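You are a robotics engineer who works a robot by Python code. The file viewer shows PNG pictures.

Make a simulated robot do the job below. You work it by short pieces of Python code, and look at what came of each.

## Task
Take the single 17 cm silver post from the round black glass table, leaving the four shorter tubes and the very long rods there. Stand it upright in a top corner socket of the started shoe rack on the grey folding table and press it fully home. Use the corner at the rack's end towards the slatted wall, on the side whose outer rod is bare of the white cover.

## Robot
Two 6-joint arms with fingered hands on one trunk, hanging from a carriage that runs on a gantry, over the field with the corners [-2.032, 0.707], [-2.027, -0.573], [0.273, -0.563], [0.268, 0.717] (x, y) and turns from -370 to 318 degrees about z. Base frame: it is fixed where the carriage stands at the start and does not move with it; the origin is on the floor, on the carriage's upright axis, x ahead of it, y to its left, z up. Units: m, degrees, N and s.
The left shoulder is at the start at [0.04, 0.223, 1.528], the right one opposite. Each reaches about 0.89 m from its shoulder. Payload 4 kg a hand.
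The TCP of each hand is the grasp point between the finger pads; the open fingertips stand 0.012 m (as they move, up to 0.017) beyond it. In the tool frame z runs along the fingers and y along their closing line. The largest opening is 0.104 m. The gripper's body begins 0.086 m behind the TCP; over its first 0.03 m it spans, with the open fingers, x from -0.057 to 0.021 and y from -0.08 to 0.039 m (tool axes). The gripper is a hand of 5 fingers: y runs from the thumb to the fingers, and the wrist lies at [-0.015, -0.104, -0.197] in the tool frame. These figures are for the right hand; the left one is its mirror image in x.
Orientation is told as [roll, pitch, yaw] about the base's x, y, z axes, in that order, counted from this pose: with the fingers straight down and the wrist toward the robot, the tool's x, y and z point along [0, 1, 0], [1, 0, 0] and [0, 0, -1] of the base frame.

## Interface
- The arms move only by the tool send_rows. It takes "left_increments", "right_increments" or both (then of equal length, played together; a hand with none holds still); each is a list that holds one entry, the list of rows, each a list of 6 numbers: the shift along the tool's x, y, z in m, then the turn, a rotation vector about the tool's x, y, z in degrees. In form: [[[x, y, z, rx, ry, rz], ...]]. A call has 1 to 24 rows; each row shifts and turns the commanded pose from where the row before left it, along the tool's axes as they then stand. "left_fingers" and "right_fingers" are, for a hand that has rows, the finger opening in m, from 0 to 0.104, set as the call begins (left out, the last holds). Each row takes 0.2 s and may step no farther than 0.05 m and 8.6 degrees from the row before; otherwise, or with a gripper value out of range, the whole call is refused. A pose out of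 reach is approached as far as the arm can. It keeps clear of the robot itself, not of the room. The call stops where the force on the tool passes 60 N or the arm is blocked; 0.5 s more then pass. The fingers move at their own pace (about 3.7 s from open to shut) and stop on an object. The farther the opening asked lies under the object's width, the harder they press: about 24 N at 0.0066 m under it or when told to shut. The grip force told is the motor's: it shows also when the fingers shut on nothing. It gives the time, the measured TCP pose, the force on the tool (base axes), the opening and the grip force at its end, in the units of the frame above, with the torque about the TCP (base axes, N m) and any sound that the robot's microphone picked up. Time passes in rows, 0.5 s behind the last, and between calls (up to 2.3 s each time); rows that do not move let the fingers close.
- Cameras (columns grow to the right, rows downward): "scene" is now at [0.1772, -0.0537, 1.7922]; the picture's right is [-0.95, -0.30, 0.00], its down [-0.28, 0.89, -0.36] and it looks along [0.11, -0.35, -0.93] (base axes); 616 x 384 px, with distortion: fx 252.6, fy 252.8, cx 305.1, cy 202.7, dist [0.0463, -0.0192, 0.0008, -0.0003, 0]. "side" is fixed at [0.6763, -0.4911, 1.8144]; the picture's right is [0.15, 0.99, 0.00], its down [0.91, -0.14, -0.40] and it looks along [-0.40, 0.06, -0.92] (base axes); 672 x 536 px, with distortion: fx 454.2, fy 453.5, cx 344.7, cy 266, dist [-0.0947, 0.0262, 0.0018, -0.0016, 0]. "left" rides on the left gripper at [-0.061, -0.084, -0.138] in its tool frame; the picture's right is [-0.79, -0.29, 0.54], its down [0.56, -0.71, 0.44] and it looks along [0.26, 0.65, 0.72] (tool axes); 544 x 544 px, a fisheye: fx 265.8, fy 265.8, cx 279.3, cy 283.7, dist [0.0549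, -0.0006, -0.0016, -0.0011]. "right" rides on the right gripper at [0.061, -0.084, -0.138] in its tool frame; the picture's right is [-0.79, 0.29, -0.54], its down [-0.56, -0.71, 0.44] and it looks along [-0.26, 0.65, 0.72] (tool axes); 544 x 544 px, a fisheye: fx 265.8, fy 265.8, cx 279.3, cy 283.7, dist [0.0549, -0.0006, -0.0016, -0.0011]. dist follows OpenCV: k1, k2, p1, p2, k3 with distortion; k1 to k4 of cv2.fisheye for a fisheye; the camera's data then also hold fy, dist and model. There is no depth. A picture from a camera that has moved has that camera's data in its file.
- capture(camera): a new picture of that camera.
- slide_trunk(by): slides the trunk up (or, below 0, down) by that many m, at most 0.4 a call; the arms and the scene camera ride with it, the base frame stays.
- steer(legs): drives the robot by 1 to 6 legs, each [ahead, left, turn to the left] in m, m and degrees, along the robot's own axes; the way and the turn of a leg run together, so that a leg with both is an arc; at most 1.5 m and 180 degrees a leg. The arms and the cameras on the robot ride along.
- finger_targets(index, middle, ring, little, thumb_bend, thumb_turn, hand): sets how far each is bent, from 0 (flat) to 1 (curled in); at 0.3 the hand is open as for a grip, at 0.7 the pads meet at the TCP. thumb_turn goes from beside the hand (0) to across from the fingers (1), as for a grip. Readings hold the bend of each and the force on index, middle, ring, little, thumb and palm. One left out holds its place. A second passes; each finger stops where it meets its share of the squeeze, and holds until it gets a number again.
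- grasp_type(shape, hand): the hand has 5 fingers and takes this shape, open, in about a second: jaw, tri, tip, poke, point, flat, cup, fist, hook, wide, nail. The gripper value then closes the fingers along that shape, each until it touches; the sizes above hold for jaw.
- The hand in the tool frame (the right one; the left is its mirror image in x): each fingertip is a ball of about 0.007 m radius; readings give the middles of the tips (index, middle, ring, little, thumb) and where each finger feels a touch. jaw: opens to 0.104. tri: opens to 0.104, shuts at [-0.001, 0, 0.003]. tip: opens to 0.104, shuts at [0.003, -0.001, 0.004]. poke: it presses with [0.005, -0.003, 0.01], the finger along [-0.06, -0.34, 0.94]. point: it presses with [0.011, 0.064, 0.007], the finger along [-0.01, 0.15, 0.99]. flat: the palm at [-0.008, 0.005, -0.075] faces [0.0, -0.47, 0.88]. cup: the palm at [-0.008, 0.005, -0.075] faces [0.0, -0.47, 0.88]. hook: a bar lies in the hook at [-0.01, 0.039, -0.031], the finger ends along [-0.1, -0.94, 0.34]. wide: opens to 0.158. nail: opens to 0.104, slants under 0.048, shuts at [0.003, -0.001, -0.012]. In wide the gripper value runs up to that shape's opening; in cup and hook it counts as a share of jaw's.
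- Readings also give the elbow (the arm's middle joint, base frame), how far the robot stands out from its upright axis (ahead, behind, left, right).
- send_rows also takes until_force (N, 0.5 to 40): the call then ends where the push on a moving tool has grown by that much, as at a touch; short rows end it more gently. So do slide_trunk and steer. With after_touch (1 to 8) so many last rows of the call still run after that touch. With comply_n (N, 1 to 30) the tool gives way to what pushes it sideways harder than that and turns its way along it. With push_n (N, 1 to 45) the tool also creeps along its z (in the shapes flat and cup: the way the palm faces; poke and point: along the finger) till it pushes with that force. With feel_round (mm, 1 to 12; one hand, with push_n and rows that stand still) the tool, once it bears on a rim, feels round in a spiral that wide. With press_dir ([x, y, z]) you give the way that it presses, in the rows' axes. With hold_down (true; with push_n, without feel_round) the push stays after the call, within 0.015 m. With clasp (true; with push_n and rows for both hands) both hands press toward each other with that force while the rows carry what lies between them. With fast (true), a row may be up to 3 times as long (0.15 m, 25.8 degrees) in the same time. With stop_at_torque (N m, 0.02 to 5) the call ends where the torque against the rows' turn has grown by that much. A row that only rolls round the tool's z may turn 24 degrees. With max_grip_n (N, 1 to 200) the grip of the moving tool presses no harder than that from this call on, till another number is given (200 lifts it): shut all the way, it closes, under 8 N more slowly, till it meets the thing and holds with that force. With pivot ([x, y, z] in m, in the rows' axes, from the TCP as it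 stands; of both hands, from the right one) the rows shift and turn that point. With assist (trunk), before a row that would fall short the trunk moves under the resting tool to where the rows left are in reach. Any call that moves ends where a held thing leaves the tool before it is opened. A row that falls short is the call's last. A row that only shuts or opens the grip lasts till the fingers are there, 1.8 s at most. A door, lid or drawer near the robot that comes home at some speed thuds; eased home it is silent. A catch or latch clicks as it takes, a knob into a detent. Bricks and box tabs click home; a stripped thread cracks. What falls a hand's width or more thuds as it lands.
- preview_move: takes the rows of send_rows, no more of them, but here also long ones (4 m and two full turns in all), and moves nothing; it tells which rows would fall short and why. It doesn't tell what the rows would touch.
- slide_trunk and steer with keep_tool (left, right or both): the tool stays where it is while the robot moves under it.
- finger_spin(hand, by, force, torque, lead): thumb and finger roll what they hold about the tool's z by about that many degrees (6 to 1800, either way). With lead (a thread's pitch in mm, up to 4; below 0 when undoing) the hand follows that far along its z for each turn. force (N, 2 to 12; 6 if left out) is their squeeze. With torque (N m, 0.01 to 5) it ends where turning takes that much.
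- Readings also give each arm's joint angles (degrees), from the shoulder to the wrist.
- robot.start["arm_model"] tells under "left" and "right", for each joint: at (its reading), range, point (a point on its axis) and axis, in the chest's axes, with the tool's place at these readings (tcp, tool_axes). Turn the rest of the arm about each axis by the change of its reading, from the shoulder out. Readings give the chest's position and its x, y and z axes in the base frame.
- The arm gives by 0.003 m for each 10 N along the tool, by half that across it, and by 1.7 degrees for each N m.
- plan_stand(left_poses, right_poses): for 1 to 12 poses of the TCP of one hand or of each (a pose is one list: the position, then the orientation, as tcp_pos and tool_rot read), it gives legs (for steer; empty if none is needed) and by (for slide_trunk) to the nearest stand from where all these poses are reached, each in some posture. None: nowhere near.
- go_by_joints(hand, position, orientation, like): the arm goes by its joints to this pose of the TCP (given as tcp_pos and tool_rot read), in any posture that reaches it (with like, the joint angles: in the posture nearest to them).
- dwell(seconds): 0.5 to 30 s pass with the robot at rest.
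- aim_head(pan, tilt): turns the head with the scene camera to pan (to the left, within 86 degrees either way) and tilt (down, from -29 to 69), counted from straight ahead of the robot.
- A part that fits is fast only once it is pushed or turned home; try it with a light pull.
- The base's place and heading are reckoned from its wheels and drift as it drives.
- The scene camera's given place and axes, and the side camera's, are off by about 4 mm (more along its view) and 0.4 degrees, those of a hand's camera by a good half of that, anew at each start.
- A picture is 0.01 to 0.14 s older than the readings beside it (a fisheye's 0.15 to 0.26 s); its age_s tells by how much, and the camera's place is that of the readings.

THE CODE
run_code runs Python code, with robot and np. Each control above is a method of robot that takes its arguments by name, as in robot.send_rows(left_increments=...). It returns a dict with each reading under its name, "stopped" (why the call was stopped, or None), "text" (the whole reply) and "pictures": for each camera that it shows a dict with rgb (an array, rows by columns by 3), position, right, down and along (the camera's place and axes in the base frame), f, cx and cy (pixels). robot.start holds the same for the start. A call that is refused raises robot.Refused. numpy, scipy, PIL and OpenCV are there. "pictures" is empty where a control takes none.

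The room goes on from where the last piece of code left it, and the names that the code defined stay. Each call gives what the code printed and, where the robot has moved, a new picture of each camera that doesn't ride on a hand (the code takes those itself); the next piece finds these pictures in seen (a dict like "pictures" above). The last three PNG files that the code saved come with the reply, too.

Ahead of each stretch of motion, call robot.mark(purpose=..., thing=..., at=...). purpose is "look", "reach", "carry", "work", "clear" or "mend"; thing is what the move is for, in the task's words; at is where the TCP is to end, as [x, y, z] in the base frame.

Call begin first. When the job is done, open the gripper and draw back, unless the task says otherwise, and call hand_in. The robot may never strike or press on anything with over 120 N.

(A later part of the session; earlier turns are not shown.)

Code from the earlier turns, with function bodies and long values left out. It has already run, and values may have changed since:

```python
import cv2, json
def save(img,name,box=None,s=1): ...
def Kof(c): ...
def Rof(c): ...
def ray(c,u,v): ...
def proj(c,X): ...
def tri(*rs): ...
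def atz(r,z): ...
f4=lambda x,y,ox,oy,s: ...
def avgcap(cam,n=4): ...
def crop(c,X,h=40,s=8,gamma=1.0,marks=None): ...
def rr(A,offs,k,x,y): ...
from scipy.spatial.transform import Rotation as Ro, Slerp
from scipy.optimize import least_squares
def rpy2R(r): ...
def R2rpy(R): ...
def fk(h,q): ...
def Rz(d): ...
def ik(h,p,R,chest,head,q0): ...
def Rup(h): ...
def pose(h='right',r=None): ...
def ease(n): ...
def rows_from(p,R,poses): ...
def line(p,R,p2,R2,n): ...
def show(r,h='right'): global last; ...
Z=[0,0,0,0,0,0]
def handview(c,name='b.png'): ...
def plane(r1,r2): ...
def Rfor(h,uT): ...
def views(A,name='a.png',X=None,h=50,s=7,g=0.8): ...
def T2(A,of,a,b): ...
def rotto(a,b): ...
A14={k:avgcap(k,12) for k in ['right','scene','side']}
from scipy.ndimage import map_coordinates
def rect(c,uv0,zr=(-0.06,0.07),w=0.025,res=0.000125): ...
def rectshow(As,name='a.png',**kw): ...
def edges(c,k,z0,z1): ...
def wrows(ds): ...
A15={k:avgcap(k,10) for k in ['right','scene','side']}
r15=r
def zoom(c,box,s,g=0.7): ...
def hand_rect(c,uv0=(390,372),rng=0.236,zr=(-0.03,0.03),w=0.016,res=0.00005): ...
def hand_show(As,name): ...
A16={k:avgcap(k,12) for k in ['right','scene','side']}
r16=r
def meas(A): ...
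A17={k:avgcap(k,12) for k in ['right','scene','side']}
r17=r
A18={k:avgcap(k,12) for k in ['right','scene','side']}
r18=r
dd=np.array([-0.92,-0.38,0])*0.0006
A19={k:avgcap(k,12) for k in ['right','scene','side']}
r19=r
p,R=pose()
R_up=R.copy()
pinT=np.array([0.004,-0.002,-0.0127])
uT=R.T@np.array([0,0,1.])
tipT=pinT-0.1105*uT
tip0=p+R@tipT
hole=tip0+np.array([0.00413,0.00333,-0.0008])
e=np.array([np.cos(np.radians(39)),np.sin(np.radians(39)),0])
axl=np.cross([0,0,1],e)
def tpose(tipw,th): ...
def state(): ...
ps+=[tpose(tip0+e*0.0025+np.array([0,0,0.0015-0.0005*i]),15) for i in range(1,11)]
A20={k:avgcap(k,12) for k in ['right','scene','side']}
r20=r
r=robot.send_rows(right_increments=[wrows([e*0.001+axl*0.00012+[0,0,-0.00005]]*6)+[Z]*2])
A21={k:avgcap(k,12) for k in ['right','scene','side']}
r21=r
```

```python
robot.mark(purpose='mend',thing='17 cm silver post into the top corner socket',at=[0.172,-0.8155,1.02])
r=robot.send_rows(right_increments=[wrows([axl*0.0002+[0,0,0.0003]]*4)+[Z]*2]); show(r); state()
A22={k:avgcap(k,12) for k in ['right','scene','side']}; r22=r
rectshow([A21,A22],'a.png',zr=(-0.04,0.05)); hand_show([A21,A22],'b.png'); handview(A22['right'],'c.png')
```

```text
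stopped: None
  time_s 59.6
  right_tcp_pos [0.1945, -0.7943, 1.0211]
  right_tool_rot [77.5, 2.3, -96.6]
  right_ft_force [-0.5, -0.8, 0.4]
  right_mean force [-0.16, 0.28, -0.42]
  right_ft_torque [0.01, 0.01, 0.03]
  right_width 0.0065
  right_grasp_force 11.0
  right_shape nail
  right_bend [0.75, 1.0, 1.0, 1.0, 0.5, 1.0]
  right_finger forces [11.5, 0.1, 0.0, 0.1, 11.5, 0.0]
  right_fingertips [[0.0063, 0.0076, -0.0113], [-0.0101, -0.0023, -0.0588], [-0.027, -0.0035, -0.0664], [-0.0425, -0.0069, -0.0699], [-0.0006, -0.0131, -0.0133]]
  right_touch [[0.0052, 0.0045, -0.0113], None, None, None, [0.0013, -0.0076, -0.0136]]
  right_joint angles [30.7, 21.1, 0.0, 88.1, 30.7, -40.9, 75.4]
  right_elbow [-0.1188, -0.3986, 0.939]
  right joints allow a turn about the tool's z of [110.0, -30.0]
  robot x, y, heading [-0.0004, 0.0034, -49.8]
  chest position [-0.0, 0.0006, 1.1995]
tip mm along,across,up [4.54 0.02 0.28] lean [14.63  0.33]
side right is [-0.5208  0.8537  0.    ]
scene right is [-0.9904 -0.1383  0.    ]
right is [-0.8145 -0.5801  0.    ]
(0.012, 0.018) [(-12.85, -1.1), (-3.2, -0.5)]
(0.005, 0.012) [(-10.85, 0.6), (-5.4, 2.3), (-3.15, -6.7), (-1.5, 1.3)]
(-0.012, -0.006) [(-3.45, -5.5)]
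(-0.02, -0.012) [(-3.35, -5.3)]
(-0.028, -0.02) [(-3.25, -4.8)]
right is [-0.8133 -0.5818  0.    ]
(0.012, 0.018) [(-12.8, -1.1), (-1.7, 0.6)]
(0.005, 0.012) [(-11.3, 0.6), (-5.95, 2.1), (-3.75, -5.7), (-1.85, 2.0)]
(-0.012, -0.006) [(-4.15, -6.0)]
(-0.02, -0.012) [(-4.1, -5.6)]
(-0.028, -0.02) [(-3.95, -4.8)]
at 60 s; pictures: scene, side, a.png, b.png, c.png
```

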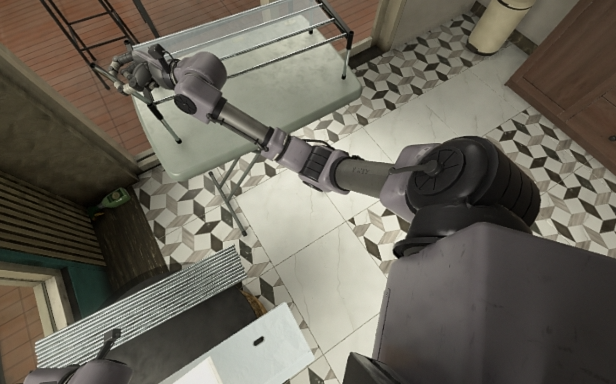

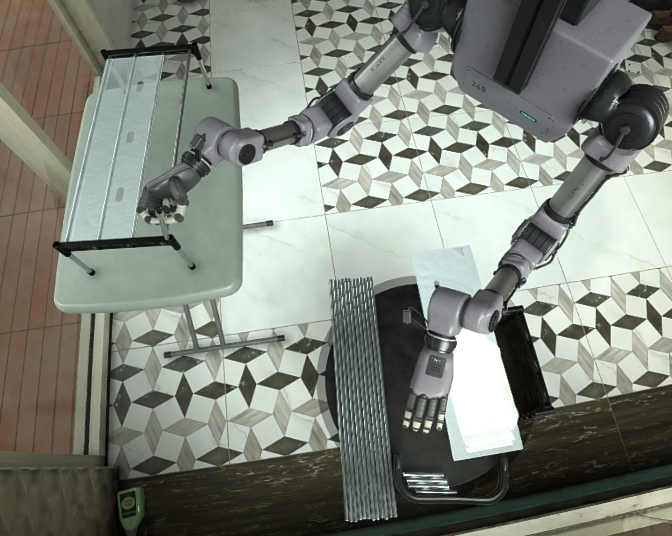

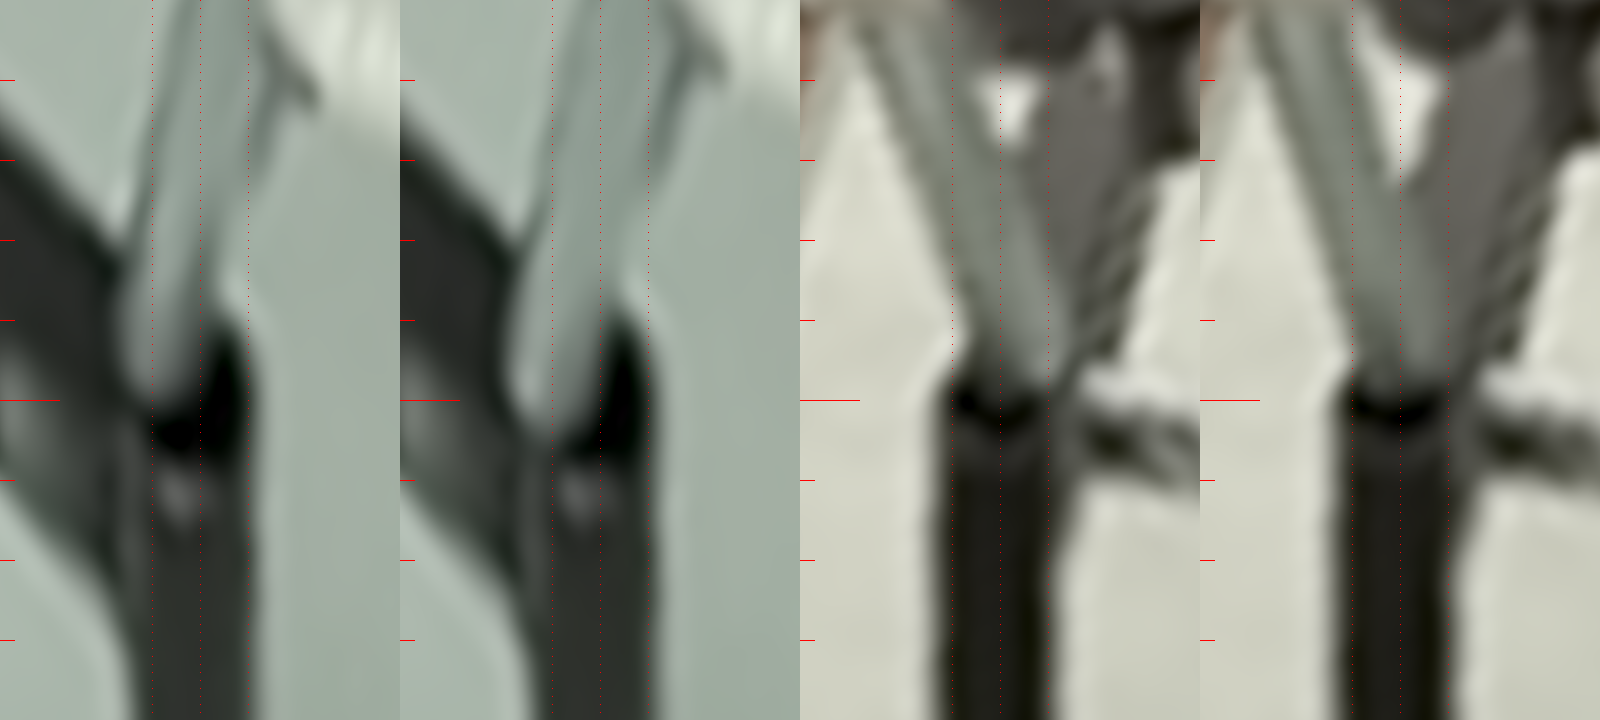

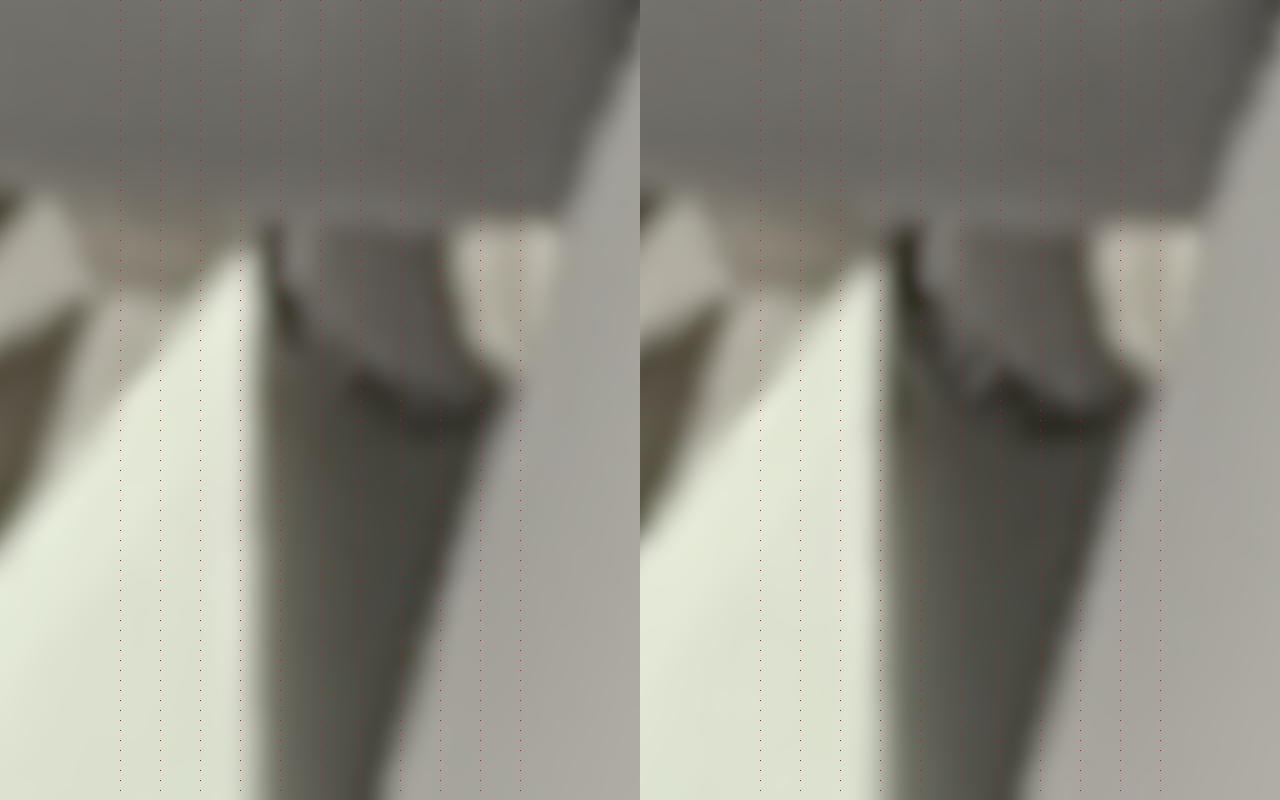

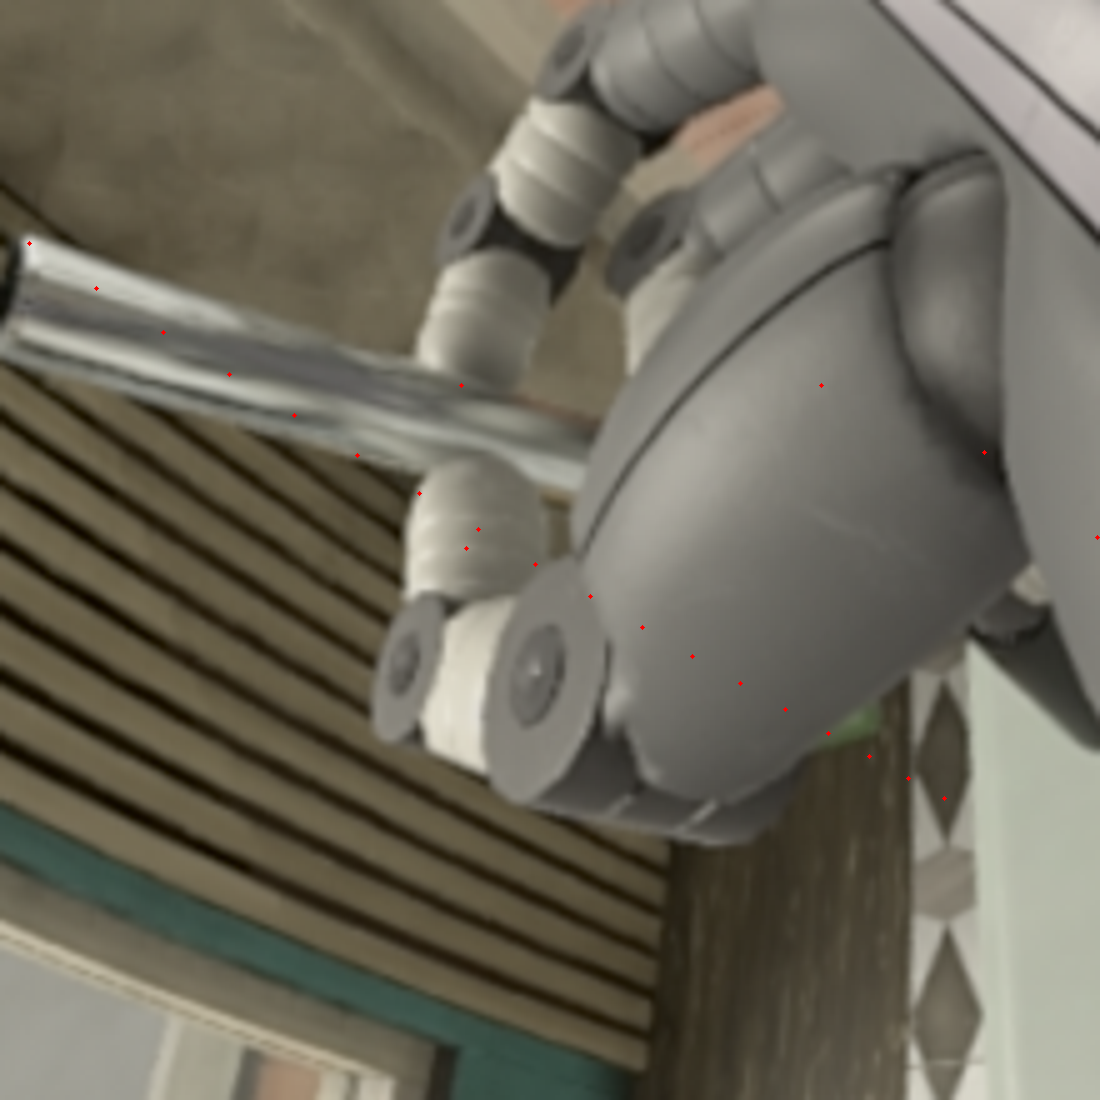

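```python
r=robot.send_rows(right_increments=[wrows([[-0.0004,0.0018,0],[-0.0004,0.0018,-0.0002],[-0.0003,0.0014,-0.0004],[0,0.0002,-0.0005],[0,0,-0.0005]])+[Z]*2]); show(r); state()
A23={k:avgcap(k,12) for k in ['right','scene','side']}; r23=r
rectshow([A22,A23],'a.png',zr=(-0.04,0.05)); hand_show([A22,A23],'b.png')
```

```text
stopped: None
  time_s 61.1
  right_tcp_pos [0.1946, -0.7891, 1.0217]
  right_tool_rot [77.5, 2.3, -96.6]
  right_ft_force [0.5, 0.5, 0.5]
  right_mean force [0.09, 0.26, 0.91]
  right_ft_torque [-0.02, -0.03, 0.0]
  right_width 0.0064
  right_grasp_force 12.0
  right_shape nail
  right_bend [0.75, 1.0, 1.0, 1.0, 0.5, 1.0]
  right_finger forces [11.7, 0.0, 0.0, 0.0, 11.6, 0.0]
  right_fingertips [[0.0063, 0.0076, -0.0113], [-0.0101, -0.0023, -0.0588], [-0.027, -0.0035, -0.0664], [-0.0425, -0.0069, -0.0699], [0.0001, -0.0126, -0.0132]]
  right_touch [[0.0045, 0.004, -0.0121], None, None, None, [0.0029, -0.0078, -0.0131]]
  right_joint angles [29.7, 21.1, 0.0, 89.6, 30.0, -41.2, 76.3]
  right_elbow [-0.118, -0.3993, 0.9362]
  right joints allow a turn about the tool's z of [120.0, -30.0]
  robot x, y, heading [-0.0004, 0.0034, -49.8]
  chest position [0.0001, 0.0005, 1.1995]
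tip mm along,across,up [7.89 4.   0.88] lean [14.63  0.33]
side right is [-0.5208  0.8537  0.    ]
scene right is [-0.9904 -0.1383  0.    ]
right is [-0.8133 -0.5818  0.    ]
(0.012, 0.018) [(-12.8, -1.1), (-1.7, 0.6)]
(0.005, 0.012) [(-11.3, 0.6), (-5.95, 2.1), (-3.75, -5.7), (-1.85, 2.0)]
(-0.012, -0.006) [(-4.15, -6.0)]
(-0.02, -0.012) [(-4.1, -5.6)]
(-0.028, -0.02) [(-3.95, -4.8)]
right is [-0.814  -0.5809  0.    ]
(0.012, 0.018) [(-12.35, -1.3), (-3.65, 2.5), (-1.2, -2.9)]
(0.005, 0.012) [(-10.9, 1.2), (-5.85, 2.5), (-1.35, -6.6)]
(-0.012, -0.006) [(-1.35, -5.5)]
(-0.02, -0.012) [(-1.3, -5.1)]
(-0.028, -0.02) [(-1.25, -5.3)]
at 61 s; pictures: scene, side, a.png, b.png
```

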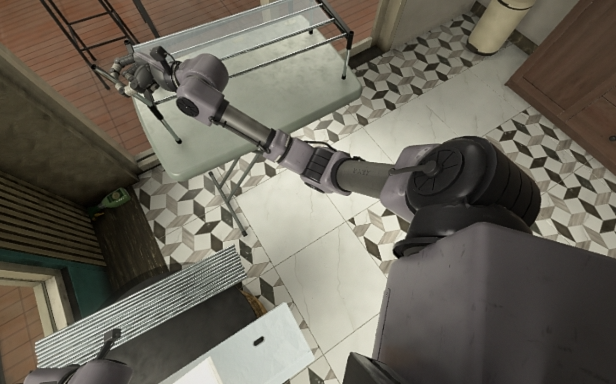

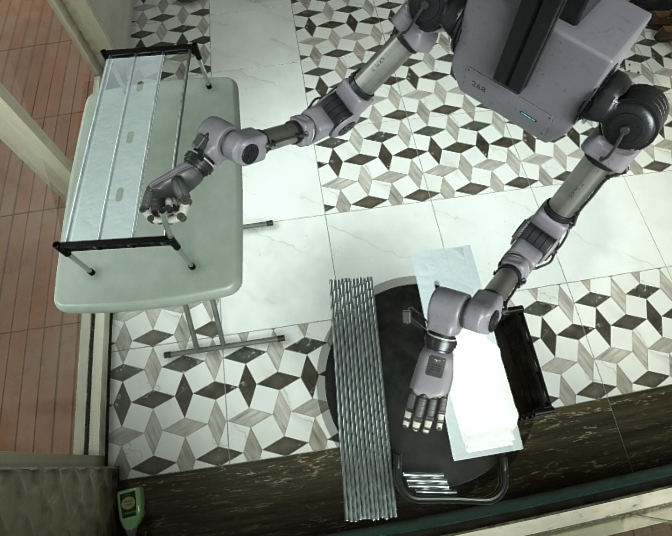

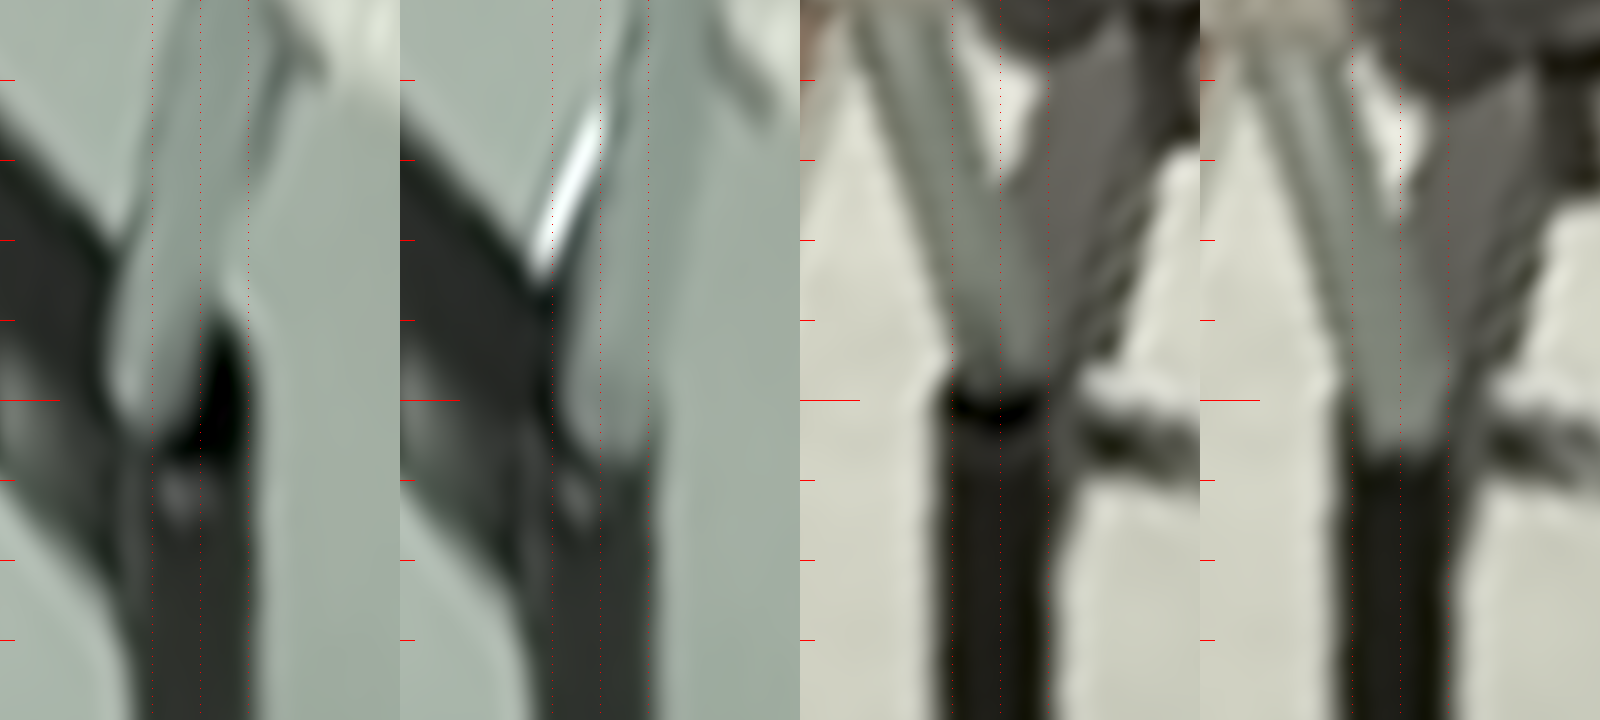

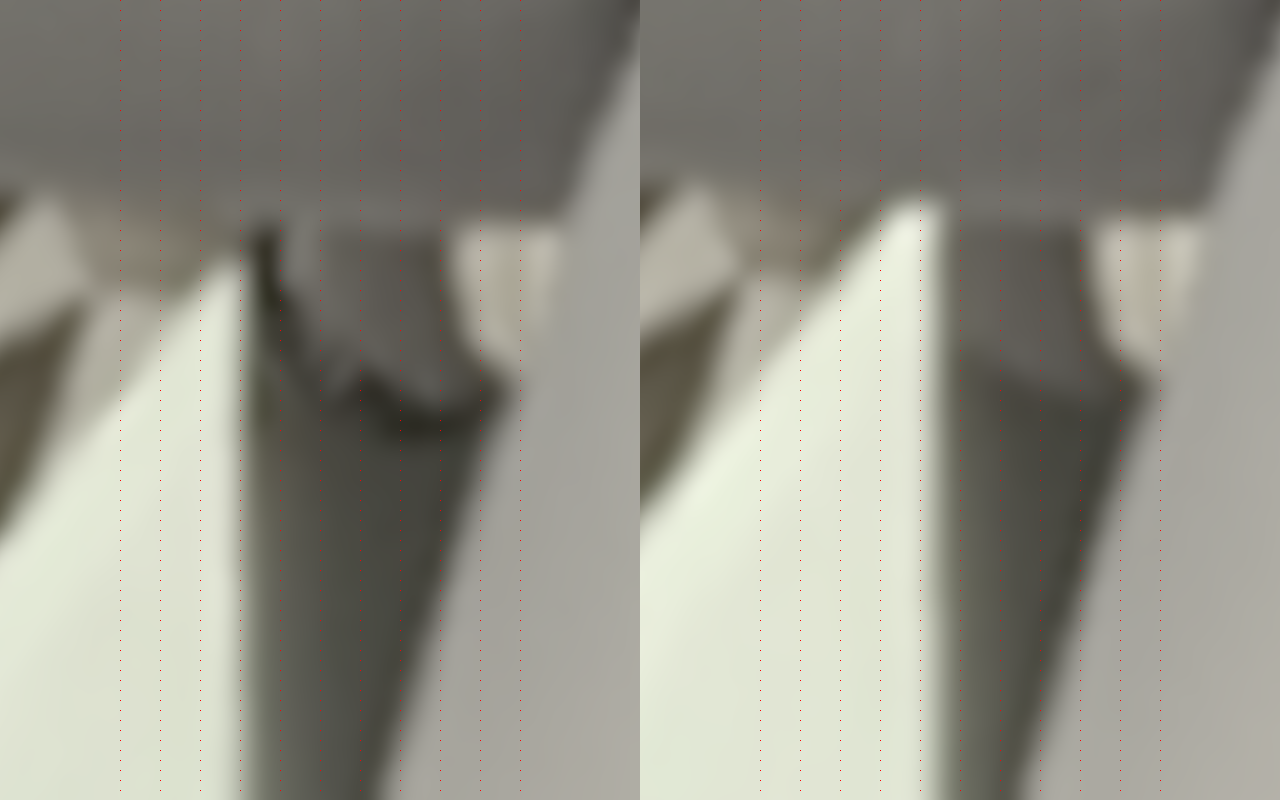

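```python
def gray(c): return c['rgb'].mean(2).astype(np.float32)
def shift2d(c1,c2,uv,h):
    g1=cv2.GaussianBlur(gray(c1),(0,0),0.8); g2=cv2.GaussianBlur(gray(c2),(0,0),0.8)
    yy,xx=np.mgrid[-h:h+1,-h:h+1]; m=xx**2+yy**2<=h*h; xx=xx[m]+int(round(uv[0])); yy=yy[m]+int(round(uv[1]))
    t=g1[yy,xx]
    from scipy.ndimage import spline_filter
    sp=spline_filter(g2)
    f=lambda x: map_coordinates(sp,[yy+x[1],xx+x[0]],order=3,prefilter=False)*(1+x[2])-t
    r=least_squares(f,[0.01,0.01,0.001],loss='soft_l1',f_scale=3,diff_step=None,x_scale=[1,1,.1]); return r.x[:2]
def disp(Aa,Ab,X,hs={'side':9,'scene':9}):
    J=[];b=[]
    for k in ['side','scene']:
        c=A14[k]; uv=proj(c,X)[0]; s=shift2d(Aa[k],Ab[k],uv,hs[k])
        if k=='scene': s=s-shift2d(Aa[k],Ab[k],(165,125),14)
        J.append(np.array([(proj(c,X+d*1e-3)[0]-uv) for d in np.eye(3)]).T); b.append(s)
    x,res,*_=np.linalg.lstsq(np.vstack(J),np.hstack(b),rcond=None); return x,np.sqrt(res)
seq=[(A15,r15),(A16,r16),(A17,r17),(A18,r18),(A19,r19),(A20,r20),(A21,r21),(A22,r22),(A23,r23)]
cmd=['.4,-.2,3','-.4,.75,stop','-2.5,-3.1,.4','-2.2,-.9,.7',None,'4.2,4.3,-.3','-.5,.6,1.2','-1.1,5.2,-1.6']
for i in range(8):
    if cmd[i] is None: continue
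    (Aa,ra),(Ab,rb)=seq[i],seq[i+1]; p,R=pose('right',ra)
    print(cmd[i],'| read',np.round((np.array(rb['right_tcp_pos'])-p)*1000,1))
    for nm,loc in (('palm',[0.0,-0.02,-0.10]),('wrist',[0,-0.06,-0.14]),('thumb',[0,-0.045,-0.035]),('index',[0.008,0.035,-0.03])):
        x,res=disp(Aa,Ab,p+R@np.array(loc)+[0.003,0.007,0.003]); print('    ',nm,x.round(2),res.round(2))
```

```text
.4,-.2,3 | read [-0.2 -0.2  1.5]
     palm [0.07 0.53 1.11] [0.07]
     wrist [0.11 0.56 1.1 ] [0.06]
     thumb [0.07 0.36 0.83] [0.06]
     index [0.01 0.46 1.14] [0.04]
-.4,.75,stop | read [ 0.   0.4 -1.3]
     palm [-0.5   0.73 -1.39] [0.1]
     wrist [-0.59  0.65 -1.23] [0.06]
     thumb [-0.54  0.93 -0.88] [0.07]
     index [-0.55  0.72 -1.35] [0.02]
-2.5,-3.1,.4 | read [-2.1 -2.1  0.3]
     palm [-2.48 -1.91 -0.06] [0.07]
     wrist [-2.39 -1.81 -0.07] [0.05]
     thumb [-2.22 -1.83  0.15] [0.04]
     index [-2.59 -2.01 -0.16] [0.]
-2.2,-.9,.7 | read [-3.4 -0.5  1.4]
     palm [-2.1  -1.23  1.04] [0.06]
     wrist [-2.08 -1.26  0.77] [0.06]
     thumb [-2.01 -1.1   0.81] [0.12]
     index [-1.9  -1.19  1.06] [0.14]
4.2,4.3,-.3 | read [ 3.7  4.5 -1. ]
     palm [ 4.13  5.34 -0.85] [0.13]
     wrist [ 3.99  5.01 -1.14] [0.01]
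     thumb [ 3.72  4.8  -1.79] [0.04]
     index [ 4.04  5.23 -0.77] [0.05]
-.5,.6,1.2 | read [0.2 0.  2.4]
     palm [-1.26  0.24  1.67] [0.04]
     wrist [-1.19  0.33  1.74] [0.04]
     thumb [-1.21  0.33  1.74] [0.08]
     index [-1.1   0.49  1.82] [0.01]
-1.1,5.2,-1.6 | read [0.1 5.2 0.6]
     palm [-0.91  5.93 -0.53] [0.]
     wrist [-0.94  6.05 -0.64] [0.04]
     thumb [-0.59  6.07  0.41] [0.07]
     index [-0.94  5.75 -0.44] [0.02]
at 61 s; pictures: none, as the robot has not moved
```

```python
hole=hole+np.array([-0.0003,-0.0004,0])
e=np.array([np.cos(np.radians(88)),np.sin(np.radians(88)),0]); axl=np.cross([0,0,1],e)
p,R=pose(); t0=p+R@tipT
t0c=t0+np.array([-0.0012,0.0003,-0.0018])   # commanded pose, as the pictures give it
t1=hole-e*0.0025+np.array([0,0,0.003]); R1=tpose(t1,14)[1]
rv=Ro.from_matrix(R.T@R1).as_rotvec(); ps=[]
for s,sz in zip([0,0.05,0.2,0.4,0.6,0.8,0.95,1],[0.5,0.9,1.1,1.2,1.2,1.15,1.05,1]):
    RR=R@Ro.from_rotvec(rv*s).as_matrix(); tt=t0c+(t1-t0c)*np.array([s,s,sz]); ps.append((tt-RR@tipT,RR))
r=robot.send_rows(right_increments=[rows_from(t0c-R@tipT,R,ps)]); show(r); state()
A24={k:avgcap(k,12) for k in ['right','scene','side']}; r24=r
rectshow([A19,A24],'a.png',zr=(-0.04,0.07)); hand_show([A19,A24],'b.png'); meas(A24)
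```

```text
stopped: None
  time_s 63.2
  right_tcp_pos [0.1711, -0.7918, 1.0267]
  right_tool_rot [88.1, -1.2, -95.1]
  right_ft_force [-0.5, -0.1, 0.2]
  right_ft_torque [-0.03, -0.01, 0.0]
  right_width 0.0064
  right_grasp_force 12.1
  right_shape nail
  right_bend [0.75, 1.0, 1.0, 1.0, 0.5, 1.0]
  right_finger forces [11.6, 0.0, 0.0, 0.0, 11.6, 0.0]
  right_fingertips [[0.0063, 0.0076, -0.0113], [-0.0101, -0.0023, -0.0588], [-0.027, -0.0035, -0.0664], [-0.0425, -0.0069, -0.0699], [0.0001, -0.0126, -0.0132]]
  right_touch [[0.0054, 0.0044, -0.0114], None, None, None, [0.0023, -0.0088, -0.0123]]
  right_joint angles [25.5, 25.4, 0.0, 88.9, 43.7, -26.6, 71.2]
  right_elbow [-0.1525, -0.3922, 0.9308]
  right joints allow a turn about the tool's z of [120.0, -10.0]
  robot x, y, heading [-0.0004, 0.0034, -49.8]
  chest position [-0.0, 0.0007, 1.1995]
tip mm along,across,up [-2.92  0.91  3.27] lean [14.1  -0.37]
side right is [-0.5208  0.8537  0.    ]
scene right is [-0.9904 -0.1383  0.    ]
right is [-0.5472 -0.837   0.    ]
(0.012, 0.018) [(-10.2, 1.0), (-9.0, -1.1), (-3.8, 3.4), (-1.35, 1.9)]
(0.005, 0.012) [(-11.5, 1.2), (-9.6, -1.7), (-4.3, 2.4), (-1.55, 4.5)]
(-0.012, -0.006) [(-11.5, 2.5), (-10.0, -1.7)]
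(-0.02, -0.012) [(-11.7, 1.9), (-9.8, -1.4)]
(-0.028, -0.02) [(-12.35, 1.4), (-10.1, -1.7), (-3.4, 1.3), (-2.0, 1.4)]
right is [-0.7302 -0.6833  0.    ]
(0.012, 0.018) []
(0.005, 0.012) [(-1.25, 2.0)]
(-0.012, -0.006) [(-10.95, 1.3), (-8.95, -0.8)]
(-0.02, -0.012) [(-10.9, 1.3), (-9.25, -1.3)]
(-0.028, -0.02) [(-9.3, -1.5)]
side (-0.045, -0.03) [(-13.0, 0.9), (-9.25, -8.5), (7.38, 7.0)]
side (0.004, 0.011) [(-8.75, 2.2), (-4.0, -2.6), (5.75, 6.7)]
side (0.025, 0.045) [(-9.5, -2.1), (-4.0, -2.0), (3.63, 1.9), (7.13, -0.8)]
side (0.05, 0.07) [(4.5, -2.1), (9.13, 1.4), (11.88, 1.0)]
scene (-0.045, -0.03) [(-8.87, -10.2), (7.25, 9.9), (11.63, -1.0)]
scene (0.004, 0.011) [(-9.25, 0.8), (-4.75, -8.8), (3.88, 3.4), (7.38, -3.1), (10.5, 1.5)]
scene (0.025, 0.045) [(-8.12, 0.8), (-4.12, -9.7), (-0.75, 2.6), (5.13, -0.9), (9.63, -0.8)]
scene (0.05, 0.07) [(-11.37, -5.1), (-6.12, -0.8), (-2.25, 6.2), (3.63, 1.9)]
at 63 s; pictures: scene, side, a.png, b.png
```

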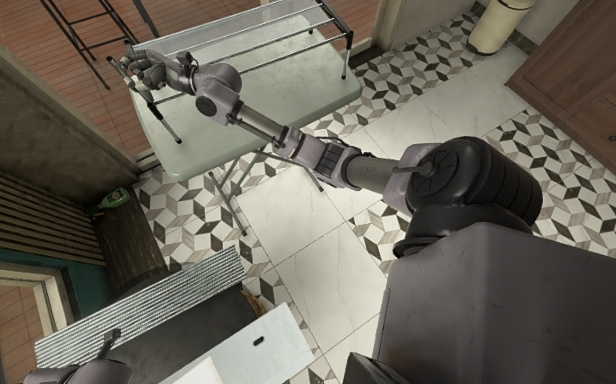

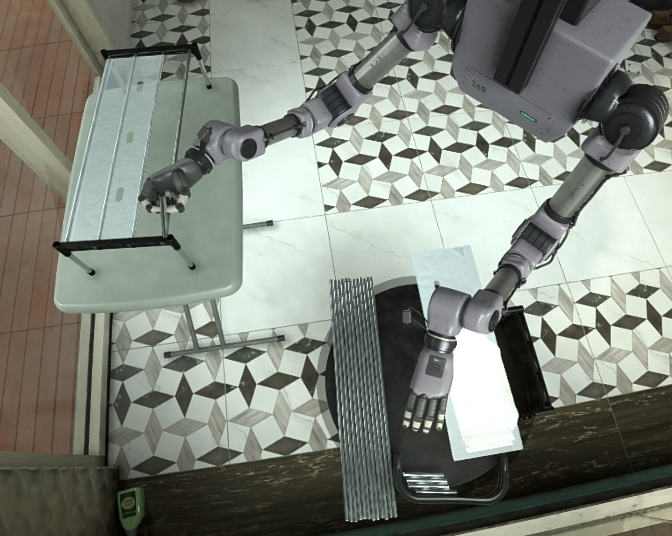

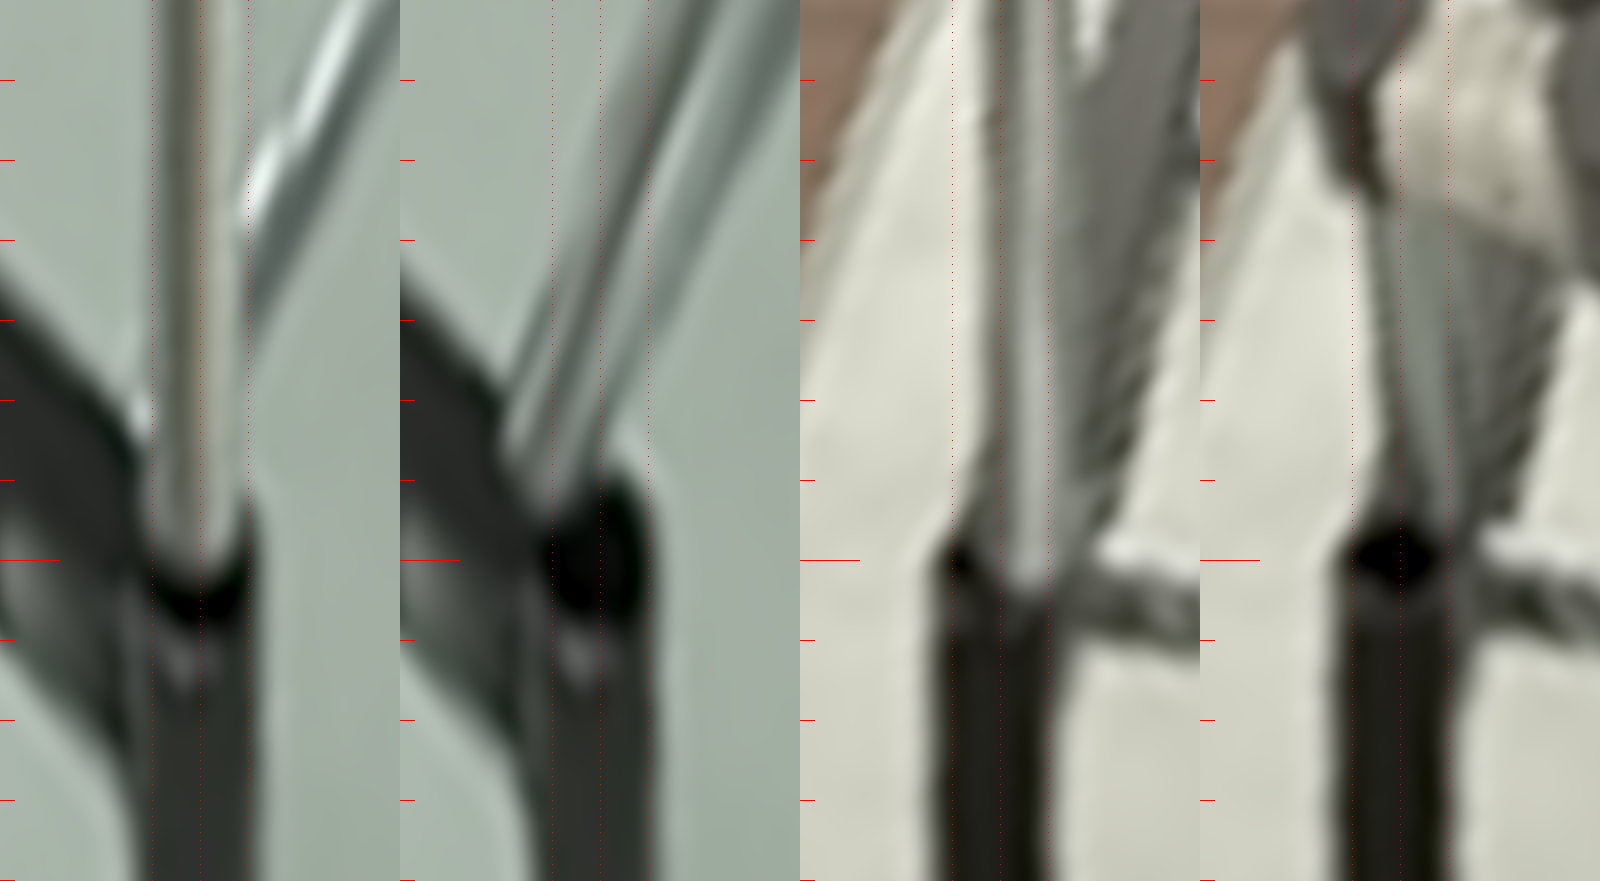

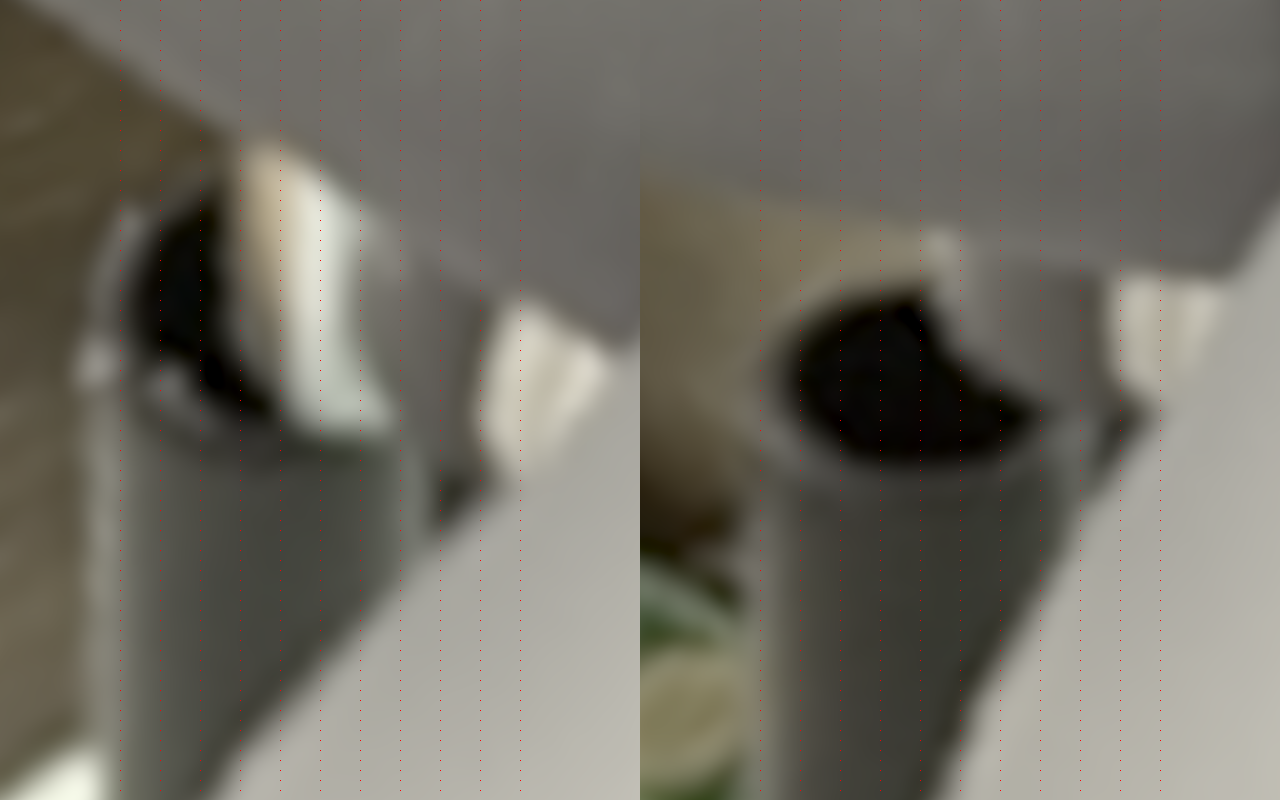

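```python
def tipmove(steps,tipL):
    # steps: (world shift of the post's end, change of lean in degrees)
    p,R=pose(); t=p+R@tipL; RR=R.copy(); ps=[]
    for d,dth in steps:
        t=t+np.array(d,float); RR=Ro.from_rotvec(axl*np.radians(dth)).as_matrix()@RR; ps.append((t-RR@tipL,RR))
    return rows_from(p,R,ps)
p,R=pose(); tipT2=R.T@(hole+np.array([-0.0039,-0.0081,0.0044])-p); print(tipT,tipT2,np.linalg.norm(tipT2-pinT))
D=np.array([0.0037,0.0058,-0.0015])
r=robot.send_rows(right_increments=[tipmove([(D*s,-2*s) for s in (0.25,0.35,0.25,0.15)],tipT2)]); show(r); state()
A25={k:avgcap(k,12) for k in ['right','scene','side']}; r25=r
rectshow([A24,A25],'a.png',zr=(-0.04,0.07)); hand_show([A24,A25],'b.png'); meas(A25)
print(disp(A24,A25,p+R@np.array([0.0,-0.02,-0.10])+[0.003,0.007,0.003]))
```

```text
[-0.1036  0.0227 -0.0084] [-0.1027  0.0281 -0.0108] 0.1108805511162656
stopped: None
  time_s 64.2
  right_tcp_pos [0.1742, -0.789, 1.0258]
  right_tool_rot [88.3, 1.1, -95.1]
  right_ft_force [-0.6, 0.9, -0.8]
  right_ft_torque [-0.04, 0.01, 0.0]
  right_width 0.0064
  right_grasp_force 12.0
  right_shape nail
  right_bend [0.75, 1.0, 1.0, 1.0, 0.5, 1.0]
  right_finger forces [11.6, 0.0, 0.0, 0.0, 11.6, 0.0]
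  right_fingertips [[0.0063, 0.0076, -0.0113], [-0.0101, -0.0023, -0.0588], [-0.027, -0.0035, -0.0664], [-0.0425, -0.0069, -0.0699], [0.0001, -0.0126, -0.0132]]
  right_touch [[0.0053, 0.004, -0.0118], None, None, None, [0.0019, -0.0081, -0.013]]
  right_joint angles [25.7, 24.7, 0.0, 89.2, 41.9, -28.0, 74.0]
  right_elbow [-0.1471, -0.3905, 0.9303]
  right joints allow a turn about the tool's z of [120.0, -10.0]
  robot x, y, heading [-0.0004, 0.0034, -49.8]
  chest position [0.0001, 0.0006, 1.1995]
tip mm along,across,up [ 4.11 -2.68  1.41] lean [11.81 -0.05]
side right is [-0.5208  0.8537  0.    ]
scene right is [-0.9904 -0.1384  0.    ]
right is [-0.7302 -0.6833  0.    ]
(0.012, 0.018) []
(0.005, 0.012) [(-1.25, 2.0)]
(-0.012, -0.006) [(-10.95, 1.3), (-8.95, -0.8)]
(-0.02, -0.012) [(-10.9, 1.3), (-9.25, -1.3)]
(-0.028, -0.02) [(-9.3, -1.5)]
right is [-0.7083 -0.7059  0.    ]
(0.012, 0.018) [(-1.3, 0.6)]
(0.005, 0.012) [(-2.75, -1.4), (-0.9, 3.2)]
(-0.012, -0.006) [(-12.8, 0.6), (-9.15, -0.5), (-7.65, -0.7), (-5.85, 1.3), (-4.1, -1.0)]
(-0.02, -0.012) [(-7.35, -1.5), (-5.9, 1.7), (-4.15, -1.4)]
(-0.028, -0.02) [(-10.35, -1.6), (-8.75, 0.7), (-4.65, -1.7)]
side (-0.045, -0.03) [(-9.25, -8.4), (7.38, 7.0)]
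side (0.004, 0.011) [(-9.12, 6.5), (-5.5, -2.7), (-2.12, 4.2), (3.38, -3.6), (6.75, 6.2)]
side (0.025, 0.045) [(-8.12, -0.7), (-5.87, 1.1), (-2.75, -3.3), (1.25, -1.4), (7.5, 1.9)]
side (0.05, 0.07) [(3.63, -1.1), (8.38, -2.9)]
scene (-0.045, -0.03) [(-13.0, 0.9), (-8.62, -10.3), (7.38, 10.2), (11.75, -1.1)]
scene (0.004, 0.011) [(-11.12, 1.4), (-7.5, -10.9), (-4.25, 3.4), (-1.62, -1.0), (1.88, 2.0), (5.38, -3.0), (10.63, 1.6)]
scene (0.025, 0.045) [(-9.5, -11.1), (-6.0, 4.7), (-2.75, -0.8), (1.0, 2.4), (4.38, -3.2), (9.63, 1.0)]
scene (0.05, 0.07) [(-11.75, -0.8), (-7.0, 4.7), (0.5, 1.9), (5.13, -0.8), (9.38, 0.7)]
(array([ 4.0715,  1.6504, -0.4264]), array([0.0544]))
at 64 s; pictures: scene, side, a.png, b.png
```

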